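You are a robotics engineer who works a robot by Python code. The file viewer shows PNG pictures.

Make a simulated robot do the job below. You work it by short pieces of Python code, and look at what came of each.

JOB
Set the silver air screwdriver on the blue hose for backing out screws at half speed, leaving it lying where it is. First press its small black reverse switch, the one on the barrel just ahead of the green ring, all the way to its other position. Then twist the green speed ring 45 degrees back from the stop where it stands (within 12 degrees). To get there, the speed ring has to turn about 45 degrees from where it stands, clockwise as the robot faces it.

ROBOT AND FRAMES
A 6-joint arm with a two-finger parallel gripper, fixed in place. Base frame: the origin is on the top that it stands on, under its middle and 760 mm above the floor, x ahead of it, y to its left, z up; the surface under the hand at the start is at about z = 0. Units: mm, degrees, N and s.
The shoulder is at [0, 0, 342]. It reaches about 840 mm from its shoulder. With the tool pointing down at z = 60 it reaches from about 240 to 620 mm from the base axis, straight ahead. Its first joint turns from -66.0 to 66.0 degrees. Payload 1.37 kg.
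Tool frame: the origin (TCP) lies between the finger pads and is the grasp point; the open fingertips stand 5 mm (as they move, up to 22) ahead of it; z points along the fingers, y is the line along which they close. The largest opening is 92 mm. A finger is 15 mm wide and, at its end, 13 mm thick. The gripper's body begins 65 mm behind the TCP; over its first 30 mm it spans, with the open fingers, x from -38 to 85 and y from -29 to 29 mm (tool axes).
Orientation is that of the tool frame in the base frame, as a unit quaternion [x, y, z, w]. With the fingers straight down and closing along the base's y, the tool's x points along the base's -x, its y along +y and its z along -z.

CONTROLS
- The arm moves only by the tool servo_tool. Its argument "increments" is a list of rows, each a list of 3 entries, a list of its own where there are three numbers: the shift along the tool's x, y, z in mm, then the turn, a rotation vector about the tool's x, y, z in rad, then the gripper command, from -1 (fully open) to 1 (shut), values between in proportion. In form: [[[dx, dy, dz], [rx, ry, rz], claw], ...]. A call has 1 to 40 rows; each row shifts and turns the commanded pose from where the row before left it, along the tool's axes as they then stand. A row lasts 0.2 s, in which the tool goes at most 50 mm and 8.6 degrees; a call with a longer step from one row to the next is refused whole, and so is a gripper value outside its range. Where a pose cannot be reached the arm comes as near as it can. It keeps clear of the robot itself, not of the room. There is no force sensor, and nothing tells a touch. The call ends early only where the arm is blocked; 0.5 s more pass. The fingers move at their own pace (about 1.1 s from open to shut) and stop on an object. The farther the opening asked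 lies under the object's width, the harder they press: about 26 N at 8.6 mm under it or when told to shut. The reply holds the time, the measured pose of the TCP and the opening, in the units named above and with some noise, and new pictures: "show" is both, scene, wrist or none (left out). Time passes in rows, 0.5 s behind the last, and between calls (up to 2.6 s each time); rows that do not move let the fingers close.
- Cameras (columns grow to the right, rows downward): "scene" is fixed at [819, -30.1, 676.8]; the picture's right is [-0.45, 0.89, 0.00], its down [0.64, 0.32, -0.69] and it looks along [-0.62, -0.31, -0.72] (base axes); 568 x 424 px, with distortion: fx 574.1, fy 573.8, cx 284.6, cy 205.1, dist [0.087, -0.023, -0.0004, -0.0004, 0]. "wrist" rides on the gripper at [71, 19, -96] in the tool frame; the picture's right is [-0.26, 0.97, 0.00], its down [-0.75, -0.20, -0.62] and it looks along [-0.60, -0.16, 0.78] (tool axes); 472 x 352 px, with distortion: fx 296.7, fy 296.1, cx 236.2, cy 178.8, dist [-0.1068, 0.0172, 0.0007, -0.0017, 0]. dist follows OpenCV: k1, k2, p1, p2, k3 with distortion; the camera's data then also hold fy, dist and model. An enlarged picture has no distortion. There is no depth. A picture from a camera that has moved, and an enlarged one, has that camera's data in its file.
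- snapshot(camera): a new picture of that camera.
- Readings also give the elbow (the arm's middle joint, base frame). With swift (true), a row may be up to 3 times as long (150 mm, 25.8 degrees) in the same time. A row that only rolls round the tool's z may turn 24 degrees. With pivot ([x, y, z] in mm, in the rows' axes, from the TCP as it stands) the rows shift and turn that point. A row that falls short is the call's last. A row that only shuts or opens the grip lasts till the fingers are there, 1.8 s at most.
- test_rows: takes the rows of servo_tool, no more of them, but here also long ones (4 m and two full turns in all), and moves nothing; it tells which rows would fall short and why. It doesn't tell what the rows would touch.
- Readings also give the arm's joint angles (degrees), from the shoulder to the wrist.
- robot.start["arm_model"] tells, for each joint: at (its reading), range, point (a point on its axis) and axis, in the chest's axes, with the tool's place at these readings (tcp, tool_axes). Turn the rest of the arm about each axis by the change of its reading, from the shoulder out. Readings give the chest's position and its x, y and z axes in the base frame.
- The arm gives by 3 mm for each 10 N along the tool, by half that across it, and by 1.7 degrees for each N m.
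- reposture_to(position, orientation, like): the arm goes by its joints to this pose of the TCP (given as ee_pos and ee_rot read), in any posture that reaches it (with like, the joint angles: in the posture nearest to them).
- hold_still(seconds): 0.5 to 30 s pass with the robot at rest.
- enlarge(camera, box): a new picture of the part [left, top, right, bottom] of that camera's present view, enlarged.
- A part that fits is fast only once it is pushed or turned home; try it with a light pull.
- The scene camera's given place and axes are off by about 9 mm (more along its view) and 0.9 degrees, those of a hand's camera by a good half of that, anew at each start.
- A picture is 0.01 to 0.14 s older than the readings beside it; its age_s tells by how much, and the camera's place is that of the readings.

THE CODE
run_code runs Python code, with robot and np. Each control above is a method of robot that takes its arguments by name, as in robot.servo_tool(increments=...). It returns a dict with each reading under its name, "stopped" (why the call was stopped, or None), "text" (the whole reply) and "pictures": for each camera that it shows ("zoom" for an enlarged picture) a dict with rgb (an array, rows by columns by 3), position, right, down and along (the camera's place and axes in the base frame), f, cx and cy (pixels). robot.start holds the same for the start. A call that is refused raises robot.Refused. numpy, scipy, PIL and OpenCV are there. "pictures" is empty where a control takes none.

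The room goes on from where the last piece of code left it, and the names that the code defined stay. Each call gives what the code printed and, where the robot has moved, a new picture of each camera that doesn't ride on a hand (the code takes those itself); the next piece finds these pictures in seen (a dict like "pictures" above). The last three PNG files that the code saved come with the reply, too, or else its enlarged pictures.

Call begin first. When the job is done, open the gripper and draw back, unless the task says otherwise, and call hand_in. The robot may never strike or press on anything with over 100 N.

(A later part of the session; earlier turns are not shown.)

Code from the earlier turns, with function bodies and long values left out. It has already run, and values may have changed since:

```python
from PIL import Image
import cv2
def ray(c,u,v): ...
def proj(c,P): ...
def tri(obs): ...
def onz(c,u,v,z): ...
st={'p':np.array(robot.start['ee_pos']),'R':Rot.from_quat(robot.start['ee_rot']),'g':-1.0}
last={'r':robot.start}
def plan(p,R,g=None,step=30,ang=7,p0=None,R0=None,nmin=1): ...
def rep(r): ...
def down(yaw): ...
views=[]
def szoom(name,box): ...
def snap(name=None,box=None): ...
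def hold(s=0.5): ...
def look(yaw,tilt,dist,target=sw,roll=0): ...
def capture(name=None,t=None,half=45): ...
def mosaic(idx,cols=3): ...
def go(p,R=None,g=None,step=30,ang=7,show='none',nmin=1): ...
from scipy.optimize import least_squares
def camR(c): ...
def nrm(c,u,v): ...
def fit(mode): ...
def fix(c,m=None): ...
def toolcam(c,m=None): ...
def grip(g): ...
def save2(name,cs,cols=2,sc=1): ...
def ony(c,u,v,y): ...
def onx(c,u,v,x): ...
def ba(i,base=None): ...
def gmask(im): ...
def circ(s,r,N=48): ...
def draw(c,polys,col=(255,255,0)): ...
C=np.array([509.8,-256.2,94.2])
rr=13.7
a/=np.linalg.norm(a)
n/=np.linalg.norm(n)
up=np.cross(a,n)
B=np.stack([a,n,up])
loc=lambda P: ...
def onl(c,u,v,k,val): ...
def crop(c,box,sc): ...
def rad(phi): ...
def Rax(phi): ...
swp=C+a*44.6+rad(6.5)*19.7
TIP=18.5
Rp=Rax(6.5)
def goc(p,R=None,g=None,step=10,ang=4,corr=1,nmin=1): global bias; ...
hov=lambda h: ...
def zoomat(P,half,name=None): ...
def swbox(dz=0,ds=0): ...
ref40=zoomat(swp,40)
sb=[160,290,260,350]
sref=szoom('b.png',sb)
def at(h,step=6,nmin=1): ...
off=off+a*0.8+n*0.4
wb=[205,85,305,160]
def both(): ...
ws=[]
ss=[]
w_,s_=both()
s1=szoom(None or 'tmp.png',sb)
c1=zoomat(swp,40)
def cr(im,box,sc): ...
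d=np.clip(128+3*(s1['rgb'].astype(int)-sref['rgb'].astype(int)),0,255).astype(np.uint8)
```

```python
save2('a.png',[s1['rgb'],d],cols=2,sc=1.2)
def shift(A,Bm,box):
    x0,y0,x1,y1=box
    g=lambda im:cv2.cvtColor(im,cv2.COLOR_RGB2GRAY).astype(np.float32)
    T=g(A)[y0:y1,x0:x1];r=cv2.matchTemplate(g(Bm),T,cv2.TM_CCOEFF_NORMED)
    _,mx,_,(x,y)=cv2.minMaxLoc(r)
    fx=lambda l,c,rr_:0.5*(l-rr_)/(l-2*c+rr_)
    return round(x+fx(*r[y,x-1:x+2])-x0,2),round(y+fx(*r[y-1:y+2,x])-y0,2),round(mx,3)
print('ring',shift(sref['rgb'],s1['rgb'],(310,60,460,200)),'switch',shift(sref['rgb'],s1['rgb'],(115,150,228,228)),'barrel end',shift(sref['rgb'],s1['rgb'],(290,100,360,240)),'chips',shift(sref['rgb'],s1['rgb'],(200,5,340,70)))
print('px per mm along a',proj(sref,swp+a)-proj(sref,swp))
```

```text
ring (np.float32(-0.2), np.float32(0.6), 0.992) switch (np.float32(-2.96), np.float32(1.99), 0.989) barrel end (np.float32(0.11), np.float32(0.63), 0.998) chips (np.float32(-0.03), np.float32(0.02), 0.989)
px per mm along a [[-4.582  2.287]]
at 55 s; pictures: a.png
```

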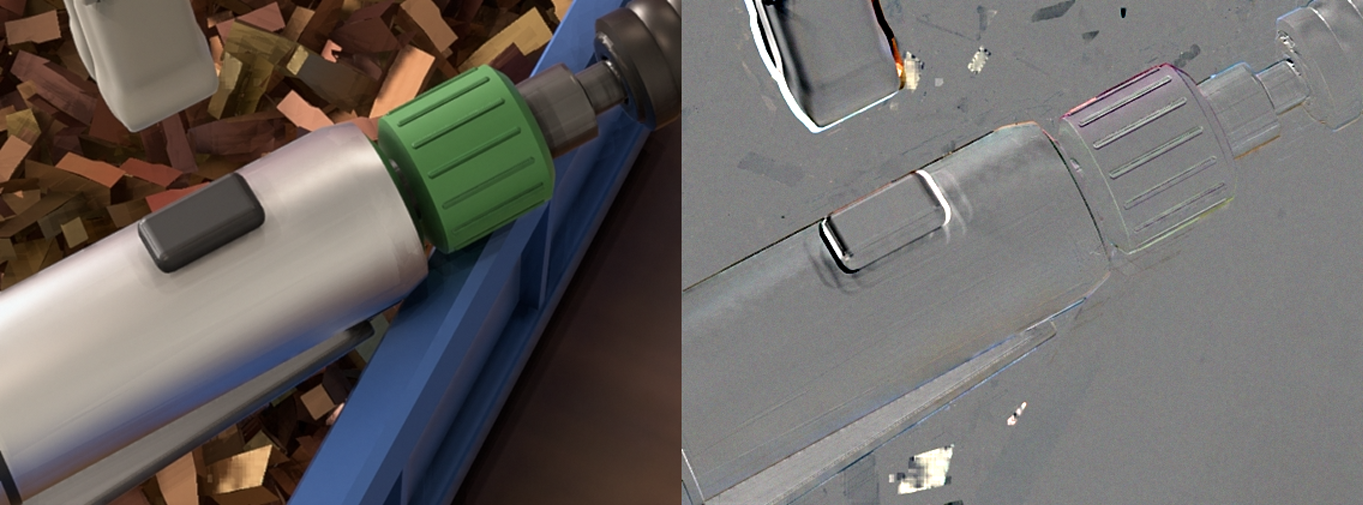

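```python
def ats(h,s,step=6,nmin=1):
    r=go(hov(h)+off+a*s,Rp,step=step,nmin=nmin)
    print('  loc',loc(np.array(r['ee_pos'])-rad(6.5)*TIP))
    return r
def sz():
    return robot.enlarge(camera='scene',box=sb)['pictures']['zoom']['rgb']
pa=(proj(sref,swp+a)-proj(sref,swp))[0]
def status(im):
    o={}
    for nm,box in [('ring',(310,60,460,200)),('swL',(113,180,135,205)),('rim',(330,240,480,380))]:
        x,y,m=shift(sref['rgb'],im,box);o[nm]=(round(float(np.array([x,y])@pa/(pa@pa)),2),round(float(np.array([x,y])@[-pa[1],pa[0]]/(pa@pa)),2),m)
    print('  ',o)
ats(6,-0.8);ats(-3.5,-0.8,step=1.5)
ims=[];ws=[]
for s_ in (-0.8,1,3):
    ats(-3.5,s_,step=0.7);im=sz();status(im);ims.append(cr(im,[60,60,400,290],1));ws.append(snap(None,wb)['rgb'])
save2('a.png',ims,cols=3,sc=1.4);save2('b.png',ws,cols=3)
```

```text
t 56.2 pos [547.2, -283.8, 137.6] err [-0.204  0.843  0.073] rerr [ 0.186  0.177 -0.453] w 0.1 j [29.5, 73.3, 0.0, 40.6, 7.3, 67.9, 1.0] stop None
  loc [44.978 -0.805 26.481]
t 57.8 pos [547.3, -283.2, 131.7] err [-0.433  0.376  3.608] rerr [ 0.186  0.17  -0.343] w 0.1 j [29.5, 73.7, 0.0, 40.8, 7.4, 67.3, 1.0] stop None
  loc [44.926 -0.246 20.577]
t 58.1 pos [547.5, -283.2, 131.7] err [-0.233  0.376  3.608] rerr [ 0.186  0.17  -0.343] w 0.1 j [29.5, 73.7, 0.0, 40.7, 7.3, 67.3, 1.0] stop None
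  loc [45.094 -0.138 20.582]
   {'ring': (0.1, -0.22, 0.989), 'swL': (-40.0, -6.04, 0.818), 'rim': (0.34, -0.24, 0.997)}
view 34 [ 496.6 -241.2  231.8]
t 59.1 pos [548.9, -285.7, 132.8] err [-0.345 -1.148  4.765] rerr [ 0.231 -0.075 -0.466] w 0.1 j [29.6, 74.2, 0.0, 39.6, 7.3, 67.9, 1.0] stop None
  loc [47.589 -1.479 21.762]
   {'ring': (0.14, 0.05, 0.985), 'swL': (-40.01, -6.12, 0.813), 'rim': (0.0, -0.02, 0.998)}
view 35 [ 497.6 -242.4  231.4]
t 60.0 pos [550.1, -287.7, 131.6] err [-0.824 -2.064  3.629] rerr [ 0.263  0.035 -0.459] w 0.1 j [29.6, 75.0, 0.0, 37.8, 7.3, 68.9, 1.1] stop None
  loc [49.72  -2.508 20.63 ]
   {'ring': (0.2, -0.05, 0.987), 'swL': (-39.94, -6.16, 0.821), 'rim': (0.01, -0.03, 0.997)}
view 36 [ 498.6 -243.2  232.1]
at 60 s; pictures: scene, a.png, b.png
```

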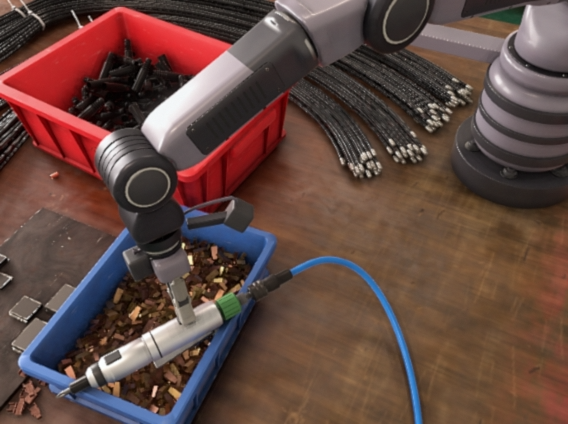

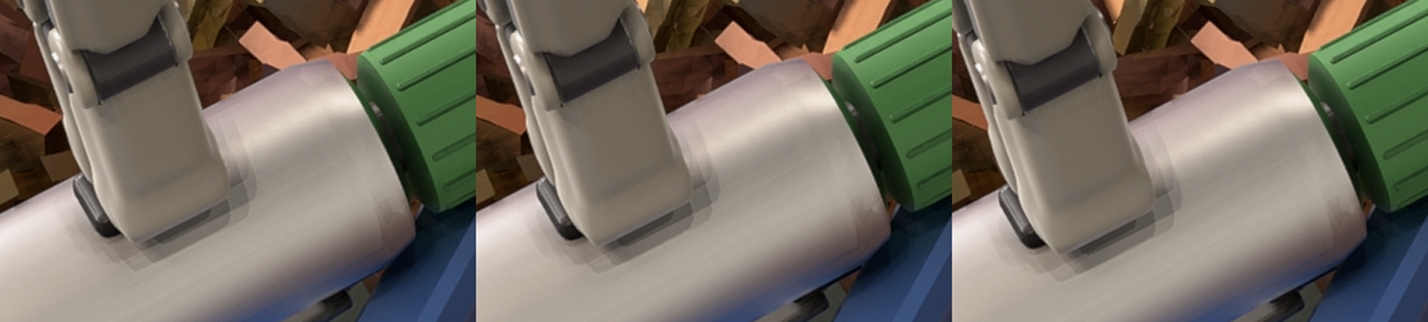

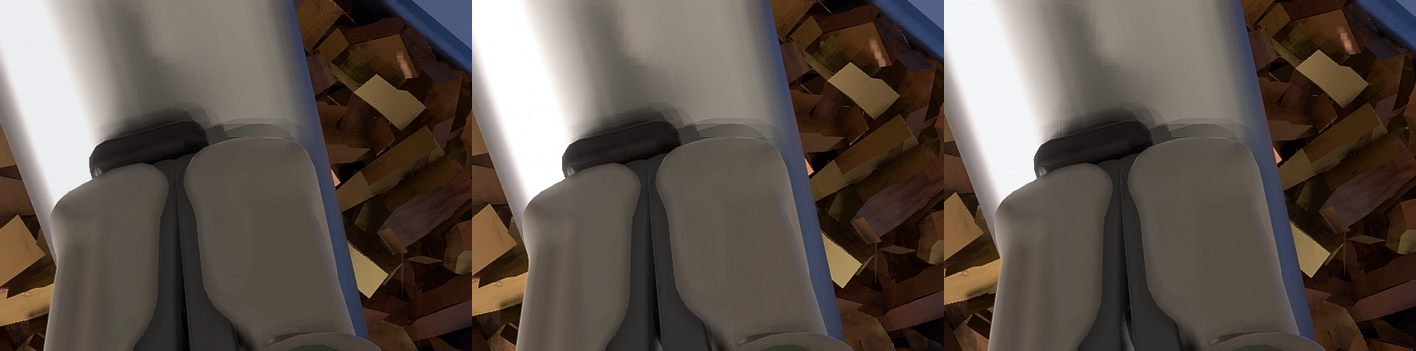

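```python
base=im.copy()
def lshift(A,Bm,box,R=30):
    x0,y0,x1,y1=box
    X0,Y0=max(0,x0-R),max(0,y0-R)
    x,y,m=shift(A[Y0:y1+R,X0:x1+R],Bm[Y0:y1+R,X0:x1+R],(x0-X0,y0-Y0,x1-X0,y1-Y0))
    v=np.array([x,y]);return np.array([v@pa/(pa@pa),v@[-pa[1],pa[0]]/(pa@pa),m])
def status(im):
    o=dict(ring=lshift(sref['rgb'],im,(320,70,450,190)),sw=lshift(base,im,(86,192,112,232)),fing=lshift(base,im,(100,90,170,150)),rim=lshift(sref['rgb'],im,(330,240,480,380)))
    print('  ',o);return o
ims=[];prev=0
for s_ in (4.5,6,7.5,9):
    ats(-3.5,s_,step=0.7);im=sz();o=status(im);ims.append(cr(im,[40,60,380,290],1))
    if abs(o['ring'][0])>0.6 or o['sw'][0]-prev<0.5: break
    prev=o['sw'][0]
save2('a.png',ims,cols=2,sc=1.6)
```

```text
t 61.0 pos [552.8, -287.8, 132.1] err [ 0.617 -1.351  4.177] rerr [ 0.231 -0.075 -0.466] w 0.1 j [29.5, 75.7, 0.0, 36.1, 7.2, 69.8, 1.3] stop None
  loc [52.025 -1.127 21.204]
   {'ring': array([ 0.179, -0.188,  0.983]), 'sw': array([ 2.171, -0.274,  0.982]), 'fing': array([ 2.239, -0.297,  0.991]), 'rim': array([ 0.341, -0.242,  0.997])}
t 61.7 pos [553.3, -288.3, 132.1] err [-0.143 -1.037  4.225] rerr [ 0.263  0.035 -0.459] w 0.1 j [29.6, 76.0, 0.0, 35.4, 7.2, 70.3, 1.3] stop None
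  loc [52.716 -1.276 21.226]
   {'ring': array([ 0.239, -0.16 ,  0.988]), 'sw': array([ 2.876, -0.121,  0.989]), 'fing': array([ 3.004, -0.19 ,  0.995]), 'rim': array([ 0.341, -0.242,  0.997])}
t 62.3 pos [554.7, -287.9, 131.5] err [-0.002  0.176  3.673] rerr [ 0.296  0.151 -0.562] w 0.1 j [29.5, 76.5, 0.0, 34.4, 7.2, 71.0, 1.4] stop None
  loc [53.694 -0.181 20.657]
   {'ring': array([ 0.326, -0.291,  0.993]), 'sw': array([ 3.037, -0.287,  0.871]), 'fing': array([ 3.683, -0.377,  0.996]), 'rim': array([ 0.345, -0.254,  0.997])}
at 62 s; pictures: scene, a.png
```

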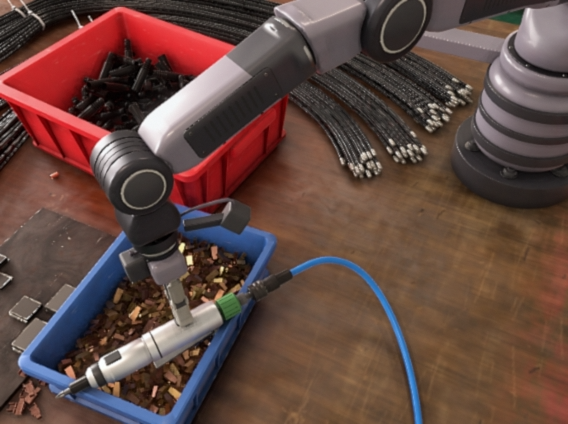

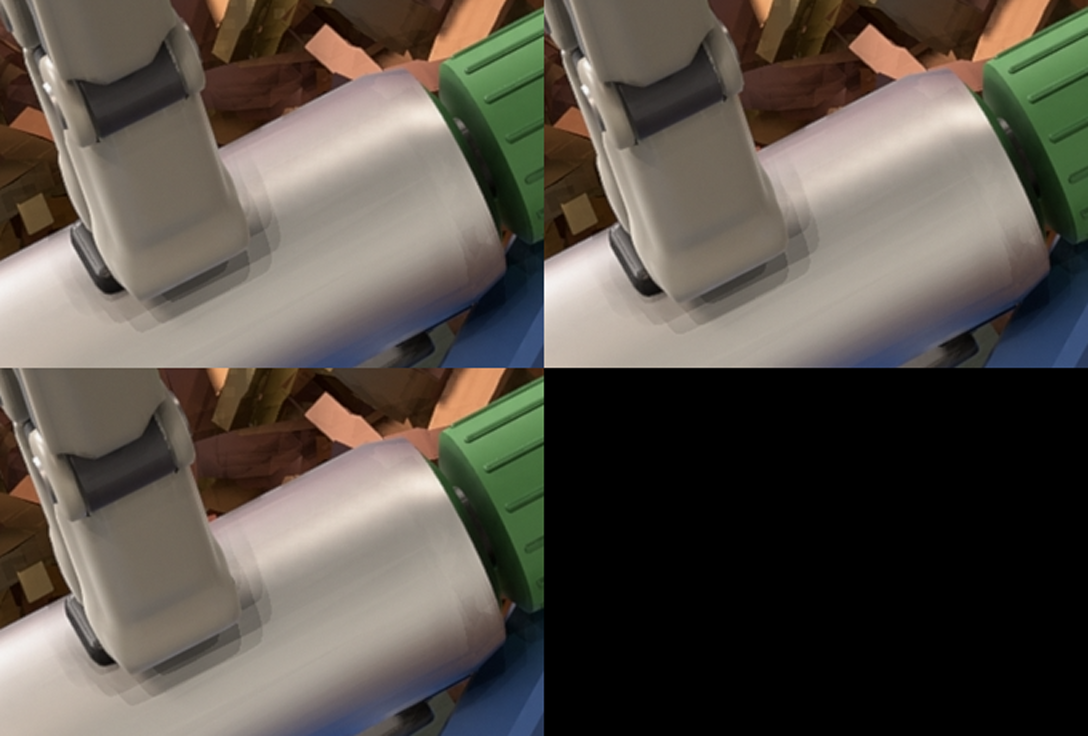

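```python
ats(-3.5,9,step=0.7);hold();im=sz();o=status(im);i1=im
ats(-3.5,8,step=0.7)
ats(4,8,step=2);ats(40,8);hold()
s2=sz()
print('switch',lshift(sref['rgb'],s2,(115,150,228,228),R=70),'ring',lshift(sref['rgb'],s2,(320,70,450,190)),'barrel',lshift(sref['rgb'],s2,(290,100,360,240)))
save2('a.png',[sref['rgb'],i1,s2],cols=3,sc=0.8)
```

```text
t 63.1 pos [555.4, -288.8, 132.9] err [-0.562  0.089  5.121] rerr [ 0.47   0.331 -0.439] w 0.1 j [29.6, 77.0, 0.0, 33.1, 7.2, 71.7, 1.5] stop None
  loc [54.725 -0.557 22.091]
t 63.6 pos [555.5, -288.8, 132.8] err [-0.462  0.089  5.021] rerr [ 0.405  0.119 -0.562] w 0.1 j [29.6, 77.0, 0.0, 33.1, 7.1, 71.7, 1.5] stop None
   {'ring': array([ 0.49 , -0.286,  0.983]), 'sw': array([ 3.199, -0.318,  0.767]), 'fing': array([ 5.19 , -0.227,  0.995]), 'rim': array([ 0.346, -0.251,  0.997])}
t 64.3 pos [555.5, -288.8, 132.8] err [ 0.378 -0.453  4.989] rerr [ 0.231 -0.075 -0.466] w 0.1 j [29.6, 76.7, 0.0, 33.7, 7.2, 71.2, 1.4] stop None
  loc [54.812 -0.503 21.994]
t 65.4 pos [555.3, -288.7, 135.7] err [0.438 0.49  0.441] rerr [ 0.296  0.144 -0.453] w 0.1 j [29.6, 76.7, 0.0, 33.2, 7.1, 71.8, 1.5] stop None
  loc [54.497 -0.527 24.885]
t 66.9 pos [552.2, -292.1, 170.7] err [-1.413  1.134 -0.309] rerr [ 0.296  0.144 -0.453] w 0.1 j [29.9, 73.6, 0.0, 33.0, 7.0, 75.3, 1.6] stop None
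  loc [52.617 -5.065 59.843]
t 67.4 pos [552.3, -291.9, 170.6] err [-1.313  1.334 -0.409] rerr [ 0.296  0.144 -0.453] w 0.1 j [29.9, 73.6, 0.0, 32.9, 7.0, 75.3, 1.6] stop None
switch [ 8.53  -0.411  0.964] ring [ 0.602 -0.304  0.993] barrel [ 0.566 -0.307  0.997]
at 67 s; pictures: scene, a.png
```

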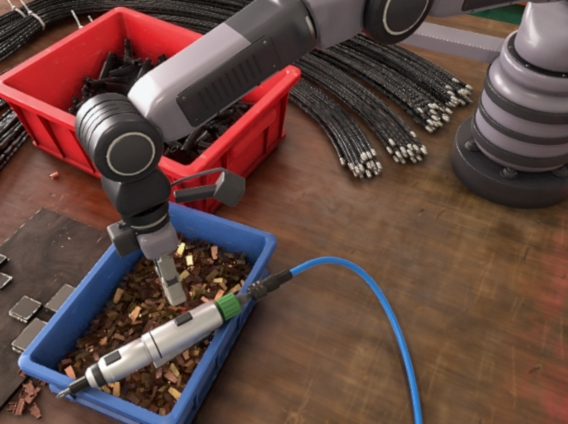

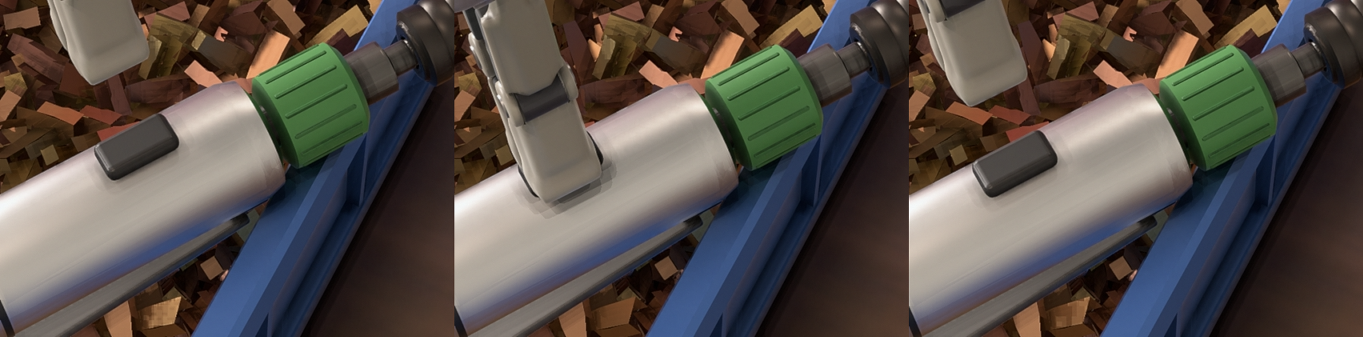

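```python
C=C+a*0.6
go(st['p']+[0,0,25])
p,R=look(-98,36,250,target=C);print(p)
go(p+[0,0,45],down(-80),g=-1,step=20,ang=6)
go(p,R,step=20,ang=5);hold()
side=zoomat(C,45,'a.png')
side2=zoomat(C+a*50,130,'b.png')
```

```text
t 68.1 pos [553.1, -292.9, 194.9] err [-0.513  0.334 -1.109] rerr [ 0.296  0.144 -0.453] w 0.1 j [30.0, 72.3, 0.0, 30.7, 6.9, 78.8, 2.0] stop None
[ 549.415 -138.106  127.398]
t 70.3 pos [551.5, -138.2, 172.6] err [ 2.085 -0.094  0.202] rerr [ 0.133  0.337 -0.022] w 92.2 j [14.2, 58.5, 0.0, 66.7, 0.1, 55.2, 65.9] stop None
t 72.5 pos [548.5, -137.3, 127.3] err [-0.915  0.806 -0.098] rerr [ 0.042 -0.197 -0.213] w 92.2 j [2.6, 66.6, 0.0, 67.1, -43.1, 58.8, 122.9] stop None
t 73.0 pos [548.5, -137.1, 127.4] err [-0.915  1.006  0.002] rerr [ 0.151 -0.103 -0.157] w 92.2 j [2.6, 66.5, 0.0, 67.2, -43.1, 58.7, 122.8] stop None
view 37 [585.2 -29.4 162.4]
view 38 [585.2 -29.4 162.4]
at 73 s; pictures: scene, a.png, b.png
```

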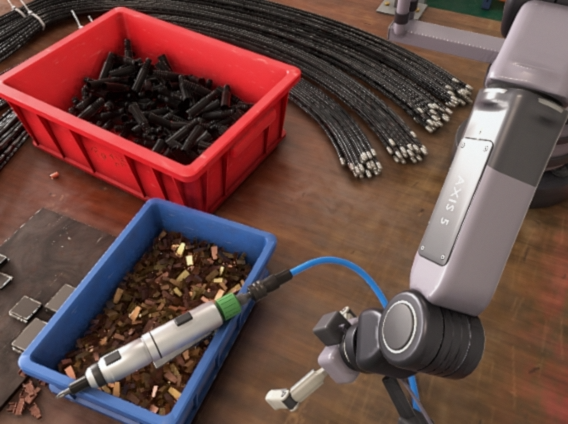

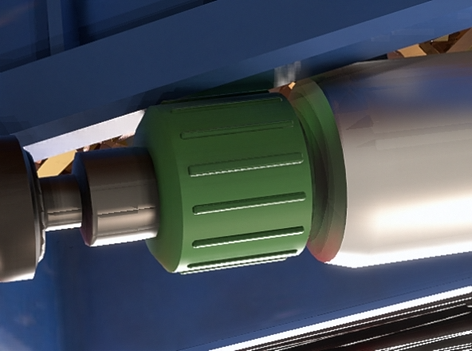

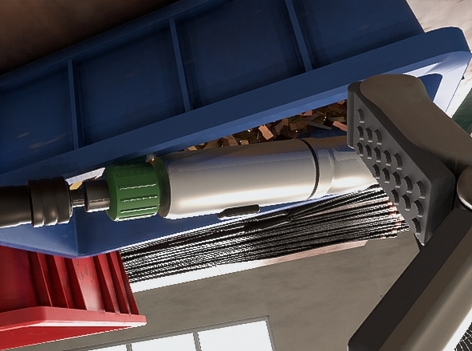

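```python
def plane(c,p1,p2):
    o,w1=ray(c,*p1);_,w2=ray(c,*p2);N=np.cross(w1,w2);N/=np.linalg.norm(N);return N,N@o
def line_at(pl1,pl2,x):
    return np.linalg.solve(np.array([pl1[0],pl2[0],[1,0,0]]),[pl1[1],pl2[1],x])
top=ba(2,1)
pin=(plane(side,(22,146),(470,30)),plane(top,(118,0),(400,232)))
for x in (490,510,530):
    P=line_at(*pin,x);print(P,loc(P))
save2('a.png',[draw(side,[circ(-11,rr),circ(7.5,rr),circ(18,16.5)]),top],sc=1.5)
```

```text
[ 490.    -260.182   77.521] [-14.532 -14.086 -17.134]
[ 510.    -258.923   78.647] [  1.542  -2.179 -15.492]
[ 530.    -257.664   79.773] [ 17.617   9.727 -13.851]
at 73 s; pictures: a.png
```

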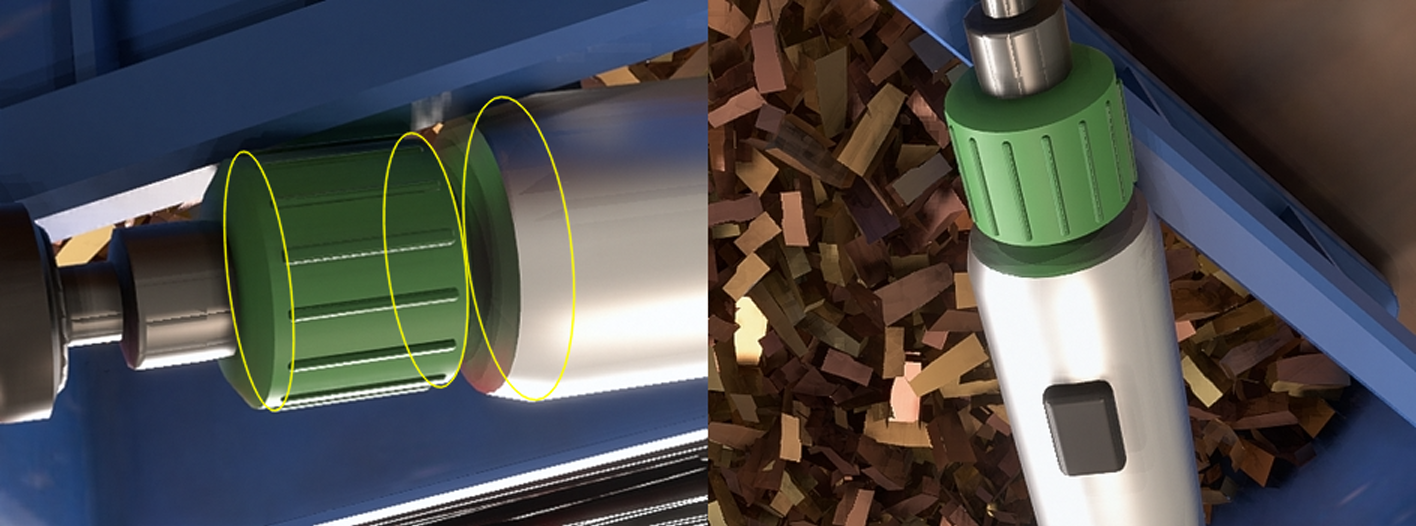

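```python
go(st['p']+[0,0,50],step=15)
G=C-a*2.0
Pref=G+up*55+a*8
go(Pref+[0,0,25],Rax(0),step=15,ang=5)
go(Pref,Rax(0));hold()
r0=zoomat(C,42);r0w=zoomat(C+a*28,85)
def unwrap(c,r,s0,s1,ph=(-75,75),Cc=None,res=4,sres=8):
    Cc=C if Cc is None else Cc
    phs=np.arange(ph[0],ph[1],1/res);ss_=np.arange(s0,s1,1/sres)
    rd=np.outer(np.cos(np.radians(phs)),up)-np.outer(np.sin(np.radians(phs)),n)
    P=Cc+ss_[:,None,None]*a+r*rd[None]
    uv=proj(c,P.reshape(-1,3)).reshape(len(ss_),len(phs),2).astype(np.float32)
    return phs,cv2.remap(c['rgb'],uv[...,0],uv[...,1],cv2.INTER_LINEAR)
ph,U=unwrap(r0,13.7,-14,10)
save2('a.png',[draw(r0,[circ(-12,rr),circ(7.5,rr)]),draw(r0w,[circ(-12,rr),circ(7.5,rr),swbox(ds=8.6)])],sc=1.5)
Image.fromarray(U).save('b.png')
for phi in (-22.5,22.5):
    print(robot.test_rows(increments=plan(G+rad(phi)*13.8,Rax(phi)))['text'])
```

```text
t 74.3 pos [549.9, -140.0, 176.9] err [ 0.485 -1.894 -0.498] rerr [ 0.151 -0.103 -0.157] w 92.2 j [2.7, 61.1, 0.0, 68.1, -41.3, 62.0, 119.2] stop None
t 77.7 pos [515.8, -260.7, 172.3] err [-1.02   0.033 -1.661] rerr [ 0.279  0.356 -0.175] w 92.2 j [26.9, 61.4, 0.0, 59.7, 0.4, 61.0, 5.8] stop None
t 78.4 pos [517.7, -261.9, 149.2] err [ 0.88  -1.167  0.239] rerr [ 0.169  0.389 -0.174] w 92.2 j [27.0, 63.9, 0.0, 59.4, 0.3, 58.8, 5.9] stop None
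t 78.9 pos [517.6, -261.7, 148.9] err [ 0.78  -0.967 -0.061] rerr [ 0.279  0.356 -0.175] w 92.2 j [26.9, 63.9, 0.0, 59.5, 0.3, 58.7, 5.9] stop None
view 39 [ 471.2 -210.2  247.1]
view 40 [ 471.2 -210.2  247.1]
every row is in reach
every row is in reach
at 79 s; pictures: scene, a.png, b.png
```

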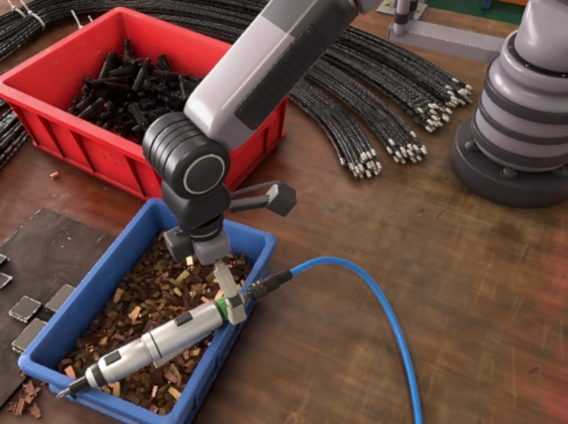

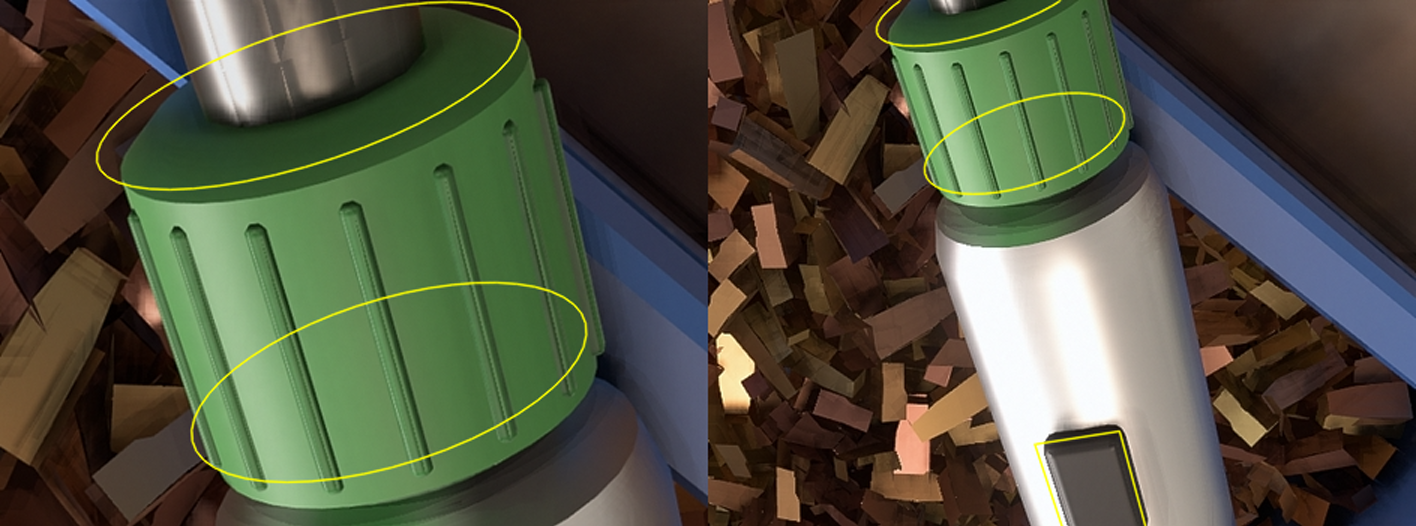

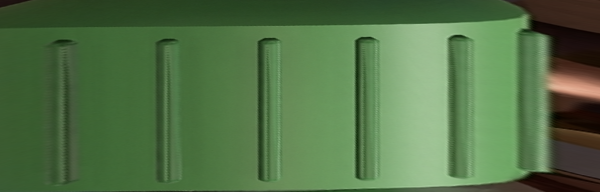

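```python
G=C-a*1.4
ZG=13.8
ph0=-22.5
go(G+rad(ph0)*(ZG+35),Rax(ph0),g=0.087,step=10,ang=4);hold()
go(G+rad(ph0)*(ZG+12),Rax(ph0),step=6);hold()
c=zoomat(C,75);s=szoom('b.png',sb)
save2('a.png',[draw(c,[circ(-11,rr),circ(8.5,rr)])],cols=1,sc=2)
print(loc(np.array(last['r']['ee_pos'])-rad(ph0)*(ZG+12)))
```

```text
t 80.5 pos [521.1, -239.9, 139.1] err [ 0.629  0.96  -0.188] rerr [-0.144  0.095 -0.206] w 42.4 j [17.7, 68.0, 0.0, 55.6, -23.4, 66.4, 26.3] stop None
t 81.0 pos [520.8, -240.3, 138.6] err [ 0.329  0.56  -0.688] rerr [ 0.027  0.28  -0.255] w 42.4 j [17.8, 68.0, 0.0, 55.6, -23.4, 66.3, 26.3] stop None
t 82.1 pos [515.0, -247.5, 115.7] err [-0.125  0.386 -2.349] rerr [ 0.027  0.28  -0.255] w 42.4 j [18.6, 69.7, 0.0, 56.5, -24.0, 63.8, 26.8] stop None
t 82.6 pos [515.2, -247.4, 115.9] err [ 0.075  0.486 -2.149] rerr [ 0.027  0.28  -0.255] w 42.4 j [18.5, 69.7, 0.0, 56.5, -24.0, 63.8, 26.8] stop None
view 41 [ 487.4 -165.3  201.3]
[-1.531  0.449 -2.155]
at 83 s; pictures: scene, b.png, a.png
```

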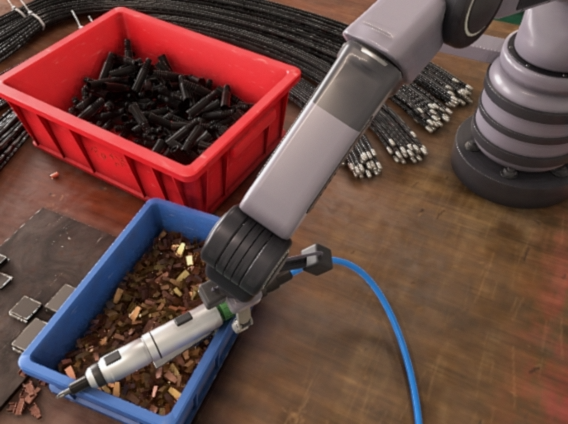

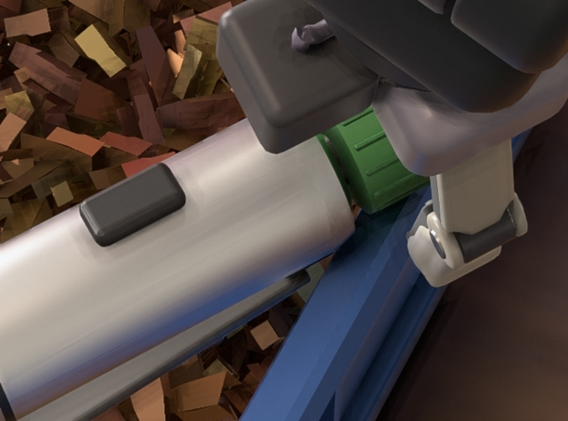

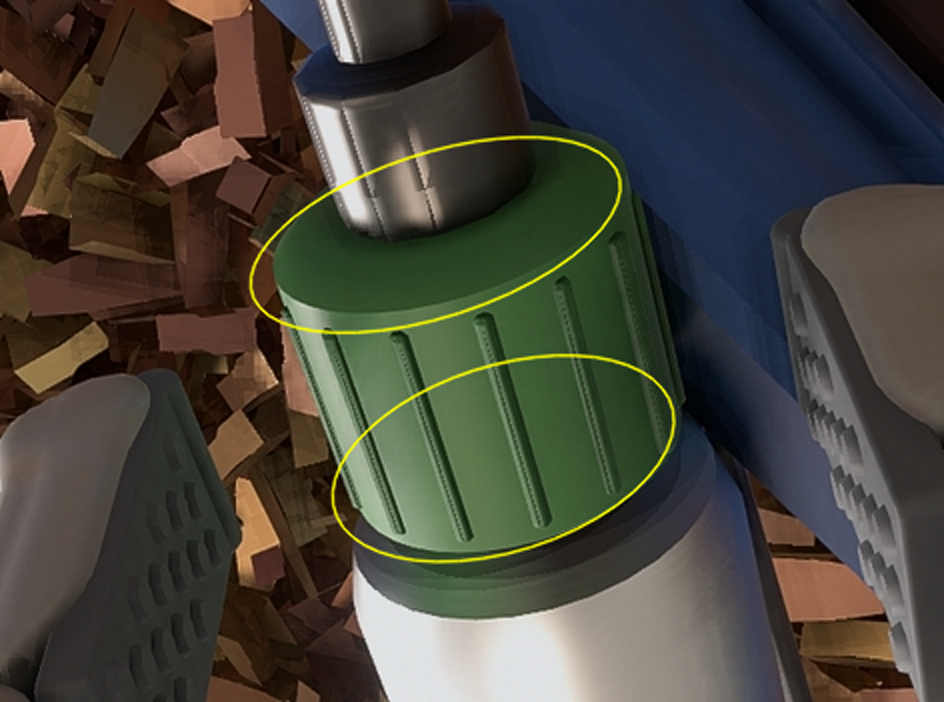

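```python
def withpose(c,p,R):
    d=dict(c);d['ee_pos']=np.array(p);d['ee_R']=R;return fix(d)
c41=withpose(views[41],*views[41]['cmd']);c39=withpose(views[39],*views[39]['cmd'])
# rib index k increases clockwise (to the picture's left)
o41=[(0,0,484,318),(0,1,543,524),(1,0,399,336),(1,1,465,538),(2,0,329,332),(2,1,398,529),(-1,0,561,281),(-1,1,613,490),(-2,0,617,236)]
o39=[(-1,0,350,206),(-1,1,424,470),(0,0,254,229),(0,1,334,487),(1,0,177,231),(1,1,260,487),(-2,0,443,168),(-2,1,508,437),(-3,0,509,124),(-3,1,569,391)]
o39=[(k+2,e,u,v) for k,e,u,v in o39]
def ribpt(k,e,x,d):
    return C+B.T@d+a*(x[2]*(e-0.5))+rad(x[0]+k*x[3])*x[1]
def f(x):
    r=[]
    for c,o,sc,d in ((c41,o41,2,x[4:7]),(c39,o39,1.5,x[7:10])):
        for k,e,u,v in o: r+=list(proj(c,ribpt(k,e,x,d))[0]-np.array([u,v])/sc)
    return np.r_[r,(x[4:7]-[-1.4,0,0])/1.5,(x[7:10]-[-1.4,0,0])/1.5]
s=least_squares(f,[-33,14,17,25.7,-1,0,0,-1,0,0]);print(s.x,np.abs(s.fun).max());ribx=s.x.copy()
```

```text
[-30.685  13.487  17.428  25.197  -0.34   -0.042   0.133  -1.274   0.991   0.353] 1.1957945961165706
at 83 s; pictures: none, as the robot has not moved
```

```python
G=C-a*0.9+n*0.1
go(G+rad(ph0)*ZG,Rax(ph0),step=3);hold()
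cb=[170,90,370,240]
pre=snap(None,cb);sp=sz()
print('barrel',lshift(s2,sp,(80,160,190,250)))
for g in (0.25,0.33):
    r=robot.servo_tool(increments=[[[0,0,0],[0,0,0],g]]);st['g']=g;last['r']=r;rep(r)
mid=snap(None,cb)
save2('a.png',[pre,mid],sc=1.5)
```

```text
t 83.9 pos [513.1, -250.9, 106.4] err [ 0.29   0.838 -0.553] rerr [-0.004  0.172 -0.235] w 42.4 j [19.0, 70.7, 0.0, 56.5, -24.3, 62.6, 27.0] stop None
t 84.4 pos [513.2, -250.7, 106.4] err [ 0.39   1.038 -0.553] rerr [-0.004  0.172 -0.235] w 42.4 j [18.9, 70.8, 0.0, 56.5, -24.3, 62.6, 26.9] stop None
view 42 [ 485.4 -168.   188.5]
barrel [0.001 0.007 0.998]
t 84.9 pos [512.5, -251.1, 106.6] err [-0.31   0.638 -0.353] rerr [-0.004  0.172 -0.235] w 34.4 j [18.9, 70.7, 0.0, 56.5, -24.3, 62.6, 26.9] stop None
t 85.5 pos [513.1, -251.4, 107.0] err [0.29  0.338 0.047] rerr [ 0.072  0.033 -0.222] w 30.2 j [19.0, 70.5, 0.0, 56.9, -24.3, 62.4, 26.9] stop None
view 43 [ 484.6 -168.   189.4]
at 86 s; pictures: scene, a.png
```

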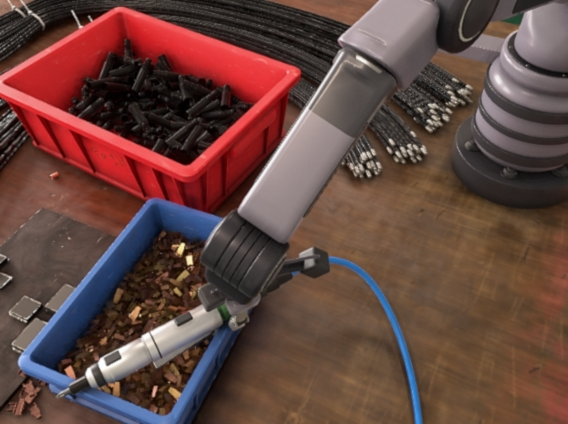

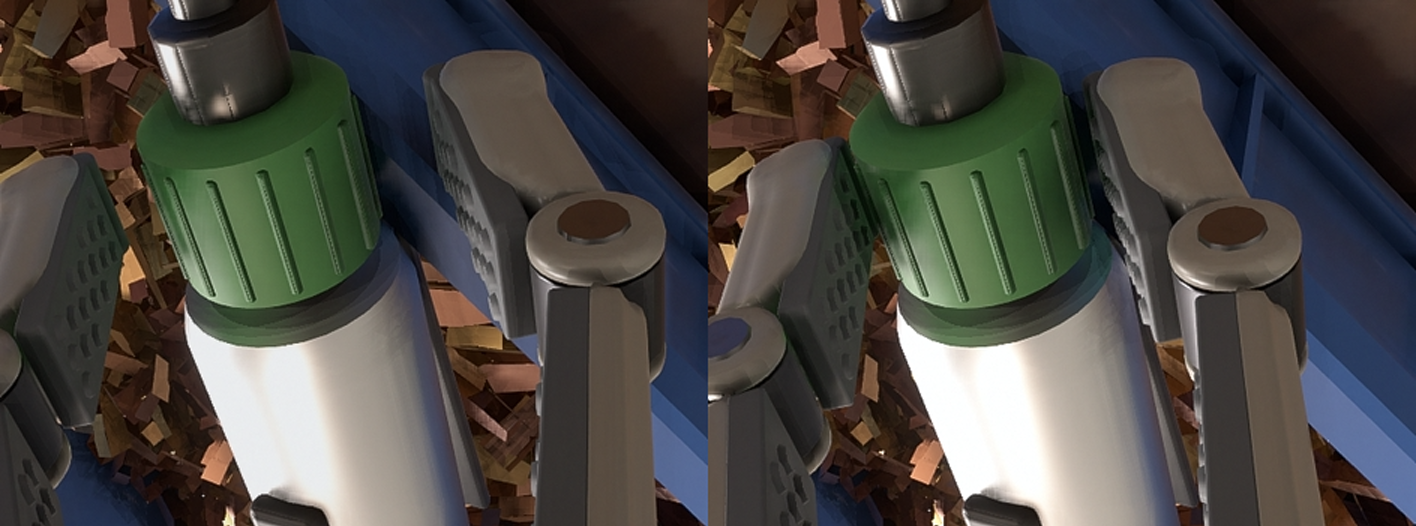

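```python
ZG=12.7
go(G+rad(ph0)*ZG,Rax(ph0),step=3)
grip(0.6);hold()
g0w=snap(None,cb);sg0=sz()
swb=(80,160,190,250)
print('switch',lshift(s2,sg0,swb))
cur=[ph0]
def turn(to,stepdeg=1.5,dz=0):
    N=int(np.ceil(abs(to-cur[0])/stepdeg));rows=[]
    p,R=st['p'],st['R']
    for ph_ in np.linspace(cur[0],to,N+1)[1:]:
        p1,R1=G+rad(ph_)*ZG+up*dz,Rax(ph_)
        rows+=plan(p1,R1,p0=p,R0=R);p,R=p1,R1
    r=robot.servo_tool(increments=rows);st['p'],st['R']=p,R;cur[0]=to;last['r']=r;rep(r)
    assert not r['stopped'] and 'out of reach' not in r['text']
turn(-15);hold()
g1w=snap(None,cb);sg1=sz()
print('switch',lshift(s2,sg1,swb))
save2('a.png',[g0w,g1w],sc=1.5);save2('b.png',[sg0,sg1],sc=1.2)
```

```text
t 85.8 pos [513.1, -251.4, 107.0] err [0.546 0.674 1.063] rerr [ 0.072  0.033 -0.222] w 30.2 j [19.0, 70.5, 0.0, 56.9, -24.3, 62.4, 26.9] stop None
t 86.9 pos [512.8, -250.2, 108.6] err [0.246 1.874 2.663] rerr [ 0.317 -0.017 -0.098] w 26.0 j [19.0, 70.4, 0.0, 57.0, -24.1, 62.2, 26.8] stop None
t 87.4 pos [512.8, -250.2, 108.6] err [0.246 1.874 2.663] rerr [ 0.317 -0.017 -0.098] w 26.0 j [19.0, 70.4, 0.0, 57.0, -24.1, 62.3, 26.8] stop None
view 44 [ 484.4 -168.7  191. ]
switch [-0.025 -0.501  0.97 ]
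t 88.7 pos [511.1, -254.2, 106.3] err [-0.615 -0.795 -0.171] rerr [-0.144  0.475 -0.239] w 26.0 j [21.4, 68.7, 0.0, 59.2, -17.3, 58.5, 21.2] stop None
t 89.2 pos [511.2, -254.2, 106.3] err [-0.515 -0.795 -0.171] rerr [-0.176  0.366 -0.225] w 26.0 j [21.5, 68.8, 0.0, 59.2, -17.2, 58.5, 21.2] stop None
view 45 [ 479.3 -179.6  196.9]
switch [0.246 1.755 0.941]
at 89 s; pictures: scene, a.png, b.png
```

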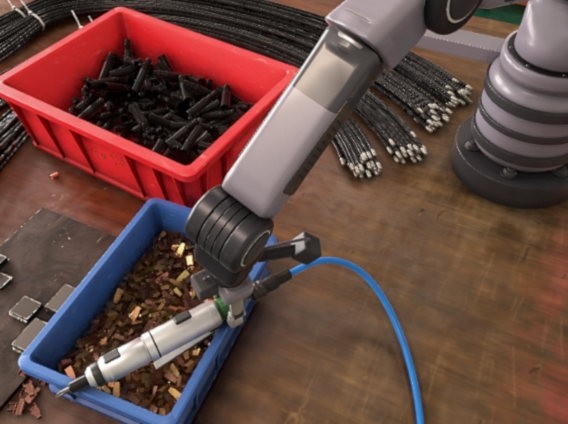

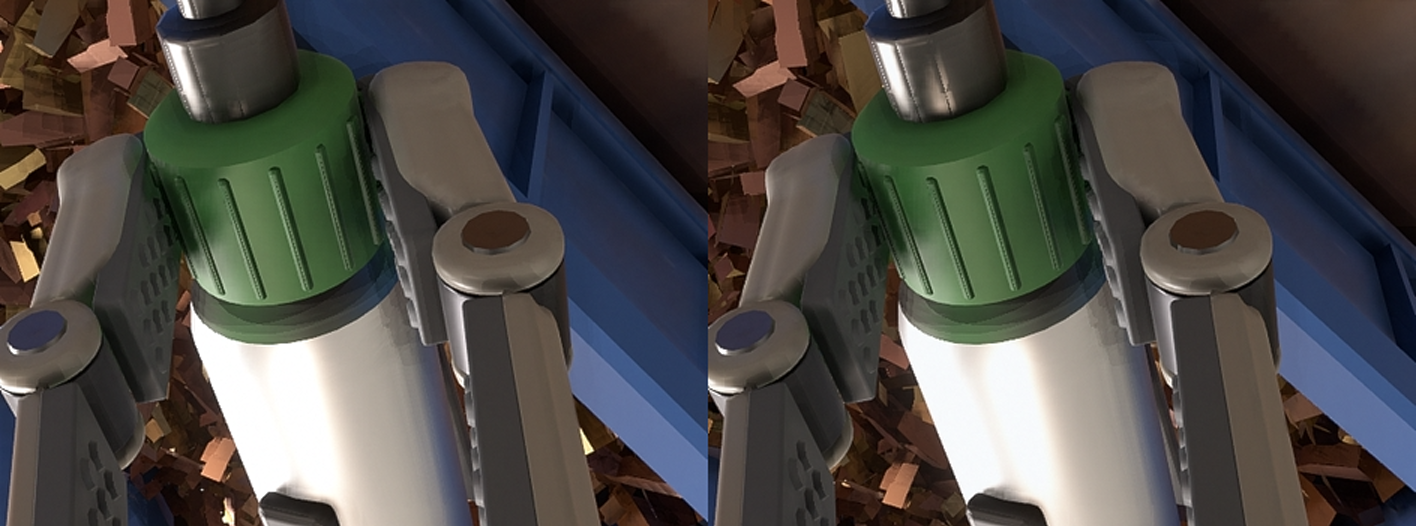

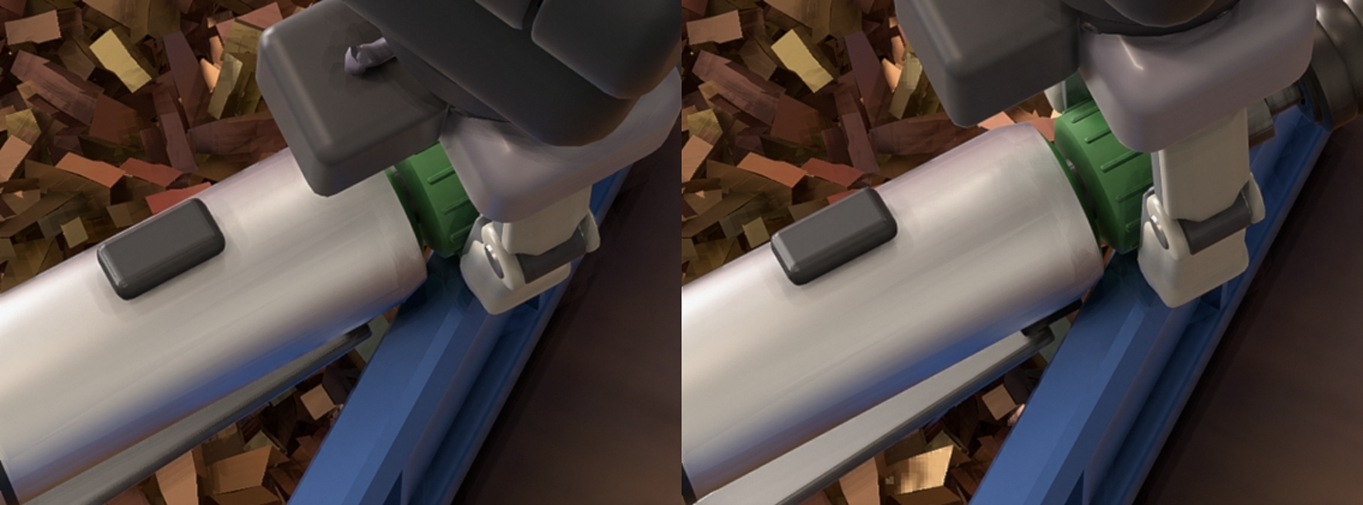

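```python
def shiftto(dz,dn=0,ds=0,step=1.0):
    return go(G+rad(cur[0])*ZG+up*dz+n*dn+a*ds,Rax(cur[0]),step=step)
def wsw(c):
    A=g0w['rgb'];x,y,m=shift(A,np.pad(c['rgb'],((0,6),(0,0),(0,0)),'edge'),(165,318,235,348))
    xr,yr,mr=shift(A,c['rgb'],(125,105,235,200))
    print('   wrist: switch px',x,y,m,' ring px',xr,yr,mr)
sall=[40,260,320,420]
turn(-22.5);hold()
A0=robot.enlarge(camera='scene',box=sall)['pictures']['zoom']['rgb'];q0=sz();print('switch',lshift(s2,q0,swb));wsw(snap(None,cb))
shiftto(-3);hold()
q1=sz();print('switch',lshift(s2,q1,swb));w1=snap(None,cb);wsw(w1)
turn(-15,dz=-3);hold()
q2=sz();print('switch',lshift(s2,q2,swb));w2=snap(None,cb);wsw(w2)
save2('a.png',[w1,w2],sc=1.5);save2('b.png',[q0,q1,q2],cols=3,sc=0.85)
```

```text
t 90.5 pos [512.5, -251.9, 108.1] err [-0.054  0.174  2.163] rerr [ 0.417 -0.07  -0.214] w 26.0 j [19.2, 70.5, 0.0, 56.7, -23.6, 62.5, 26.4] stop None
t 91.0 pos [512.5, -251.9, 108.1] err [-0.054  0.174  2.163] rerr [ 0.525 -0.101 -0.222] w 26.0 j [19.2, 70.4, 0.0, 56.8, -23.6, 62.4, 26.4] stop None
switch [ 0.256 -0.455  0.976]
view 46 [ 484.9 -169.7  191.7]
   wrist: switch px -0.22 0.31 0.992  ring px 0.11 -0.36 0.983
t 92.0 pos [512.5, -251.8, 108.1] err [0.027 0.222 5.162] rerr [ 0.319  0.078 -0.259] w 26.0 j [19.1, 70.5, 0.0, 56.6, -23.8, 62.6, 26.5] stop None
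t 92.5 pos [512.6, -251.8, 108.1] err [0.127 0.222 5.162] rerr [ 0.319  0.078 -0.259] w 26.0 j [19.1, 70.5, 0.0, 56.6, -23.8, 62.6, 26.5] stop None
switch [ 0.287 -0.509  0.967]
view 47 [ 485.8 -169.5  191. ]
   wrist: switch px -0.28 0.39 0.992  ring px 0.09 -0.3 0.984
t 93.7 pos [511.7, -254.2, 107.2] err [ 0.065 -0.847  3.728] rerr [-0.388  0.444 -0.104] w 26.0 j [21.4, 68.8, 0.0, 59.2, -17.5, 58.4, 21.3] stop None
t 94.2 pos [511.7, -254.3, 107.2] err [ 0.065 -0.947  3.728] rerr [-0.279  0.412 -0.11 ] w 26.0 j [21.4, 68.8, 0.0, 59.2, -17.5, 58.4, 21.3] stop None
switch [0.596 1.605 0.948]
view 48 [ 478.6 -179.7  196.8]
   wrist: switch px -0.27 0.77 0.981  ring px 0.05 -0.22 0.969
at 94 s; pictures: scene, a.png, b.png
```

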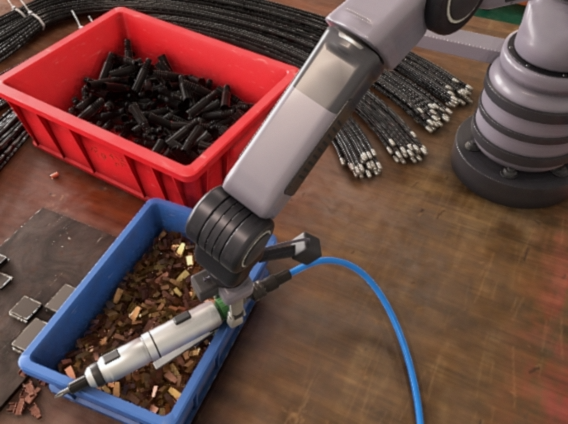

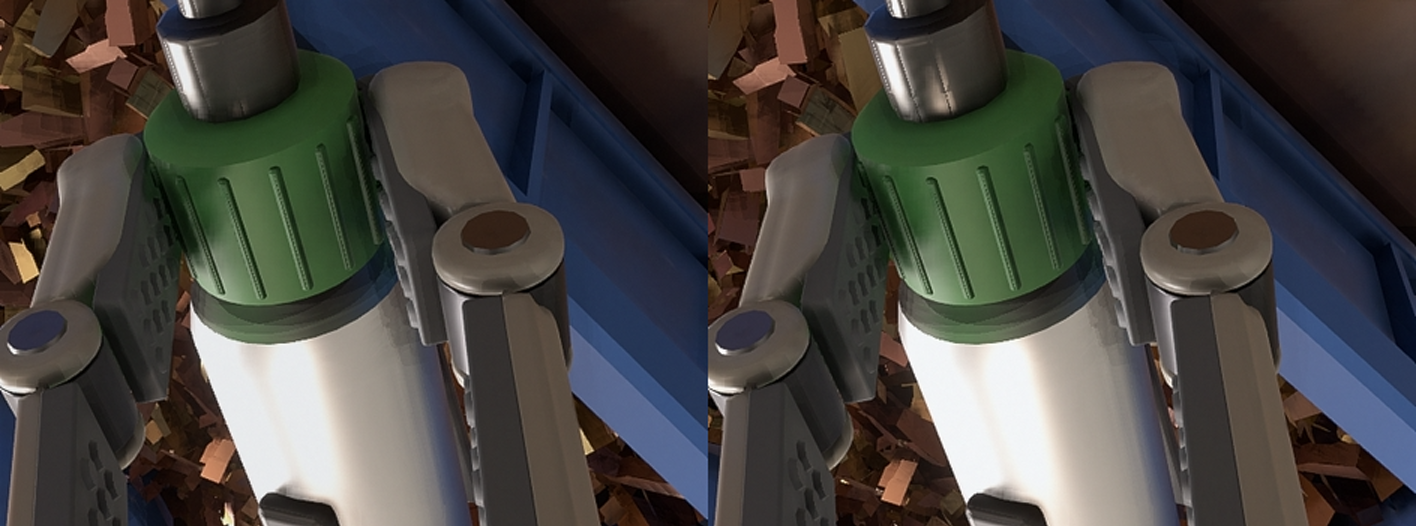

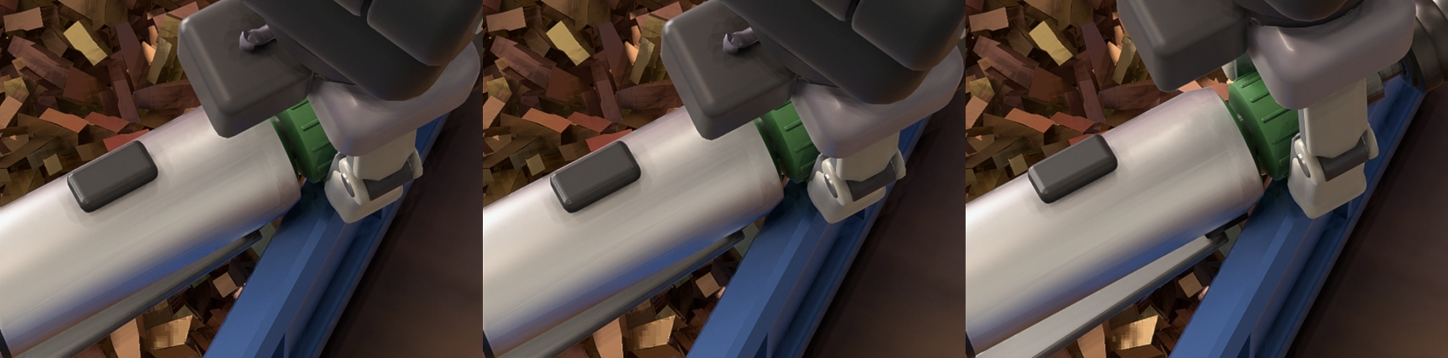

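```python
shiftto(0.5);turn(-21.5,dz=1.0);hold()
q=sz();print('switch',lshift(s2,q,swb))
grip(0.087)
go(G+rad(cur[0])*(ZG+45),step=8);hold()
q=sz();print('switch',lshift(s2,q,swb))
p,R=look(-125,22,215,target=C+a*10);print(p,robot.test_rows(increments=plan(p,R))['text'])
grip(-1)
go(st['p']+[0,0,25])
go(p+[0,0,30],R,step=20,ang=6);go(p,R);hold()
lv1=zoomat(C+a*15-up*10,50,'a.png');lv1w=zoomat(C+a*55-up*10,100,'b.png')
```

```text
t 95.0 pos [511.7, -254.4, 107.2] err [-0.029 -0.986  0.23 ] rerr [ 0.016  0.208 -0.114] w 26.0 j [21.6, 68.7, 0.0, 59.3, -17.0, 58.3, 20.9] stop None
t 96.3 pos [512.7, -251.9, 107.2] err [0.228 0.366 0.181] rerr [ 0.211  0.245 -0.444] w 26.0 j [19.3, 70.4, 0.0, 56.7, -23.0, 62.3, 25.9] stop None
t 96.8 pos [512.7, -252.0, 107.1] err [0.228 0.266 0.081] rerr [ 0.211  0.245 -0.444] w 26.0 j [19.4, 70.4, 0.0, 56.7, -23.0, 62.3, 25.9] stop None
switch [ 0.33  -0.307  0.989]
t 97.3 pos [512.5, -252.1, 107.1] err [0.028 0.166 0.081] rerr [ 0.319  0.214 -0.452] w 42.5 j [19.4, 70.4, 0.0, 56.8, -23.0, 62.2, 25.9] stop None
t 99.0 pos [521.4, -239.9, 145.7] err [-1.117 -0.78  -2.167] rerr [ 0.211  0.245 -0.444] w 42.5 j [18.0, 67.1, 0.0, 55.6, -21.9, 66.8, 25.2] stop None
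t 99.5 pos [521.4, -239.9, 145.8] err [-1.117 -0.78  -2.067] rerr [ 0.211  0.245 -0.444] w 42.5 j [18.0, 67.1, 0.0, 55.6, -21.9, 66.8, 25.2] stop None
switch [0.341 0.179 0.994]
[ 578.79  -204.854  138.371] every row is in reach
t 100.6 pos [521.4, -239.9, 145.8] err [-1.117 -0.78  -2.067] rerr [ 0.211  0.245 -0.444] w 91.7 j [18.0, 67.1, 0.0, 55.6, -21.9, 66.8, 25.2] stop None
t 101.3 pos [521.5, -238.8, 169.8] err [-1.017  0.32  -3.067] rerr [ 0.211  0.245 -0.444] w 91.7 j [17.9, 64.6, 0.0, 55.8, -21.5, 68.9, 24.3] stop None
t 105.0 pos [579.9, -205.6, 167.6] err [ 1.11  -0.746 -0.771] rerr [-0.059  0.033 -0.302] w 91.7 j [13.1, 78.4, 0.0, 25.2, -20.4, 85.4, 115.5] stop None
t 105.7 pos [578.2, -205.2, 135.4] err [-0.59  -0.346 -2.971] rerr [-0.002  0.214 -0.18 ] w 91.7 j [13.2, 80.8, 0.0, 26.3, -20.6, 82.2, 116.5] stop None
t 106.2 pos [577.0, -204.2, 136.5] err [-1.79   0.654 -1.871] rerr [-0.002  0.214 -0.18 ] w 91.7 j [13.2, 80.7, 0.0, 26.4, -20.6, 82.2, 116.5] stop None
view 49 [ 650.9 -133.6  197.8]
view 50 [ 650.9 -133.6  197.8]
at 106 s; pictures: scene, a.png, b.png
```

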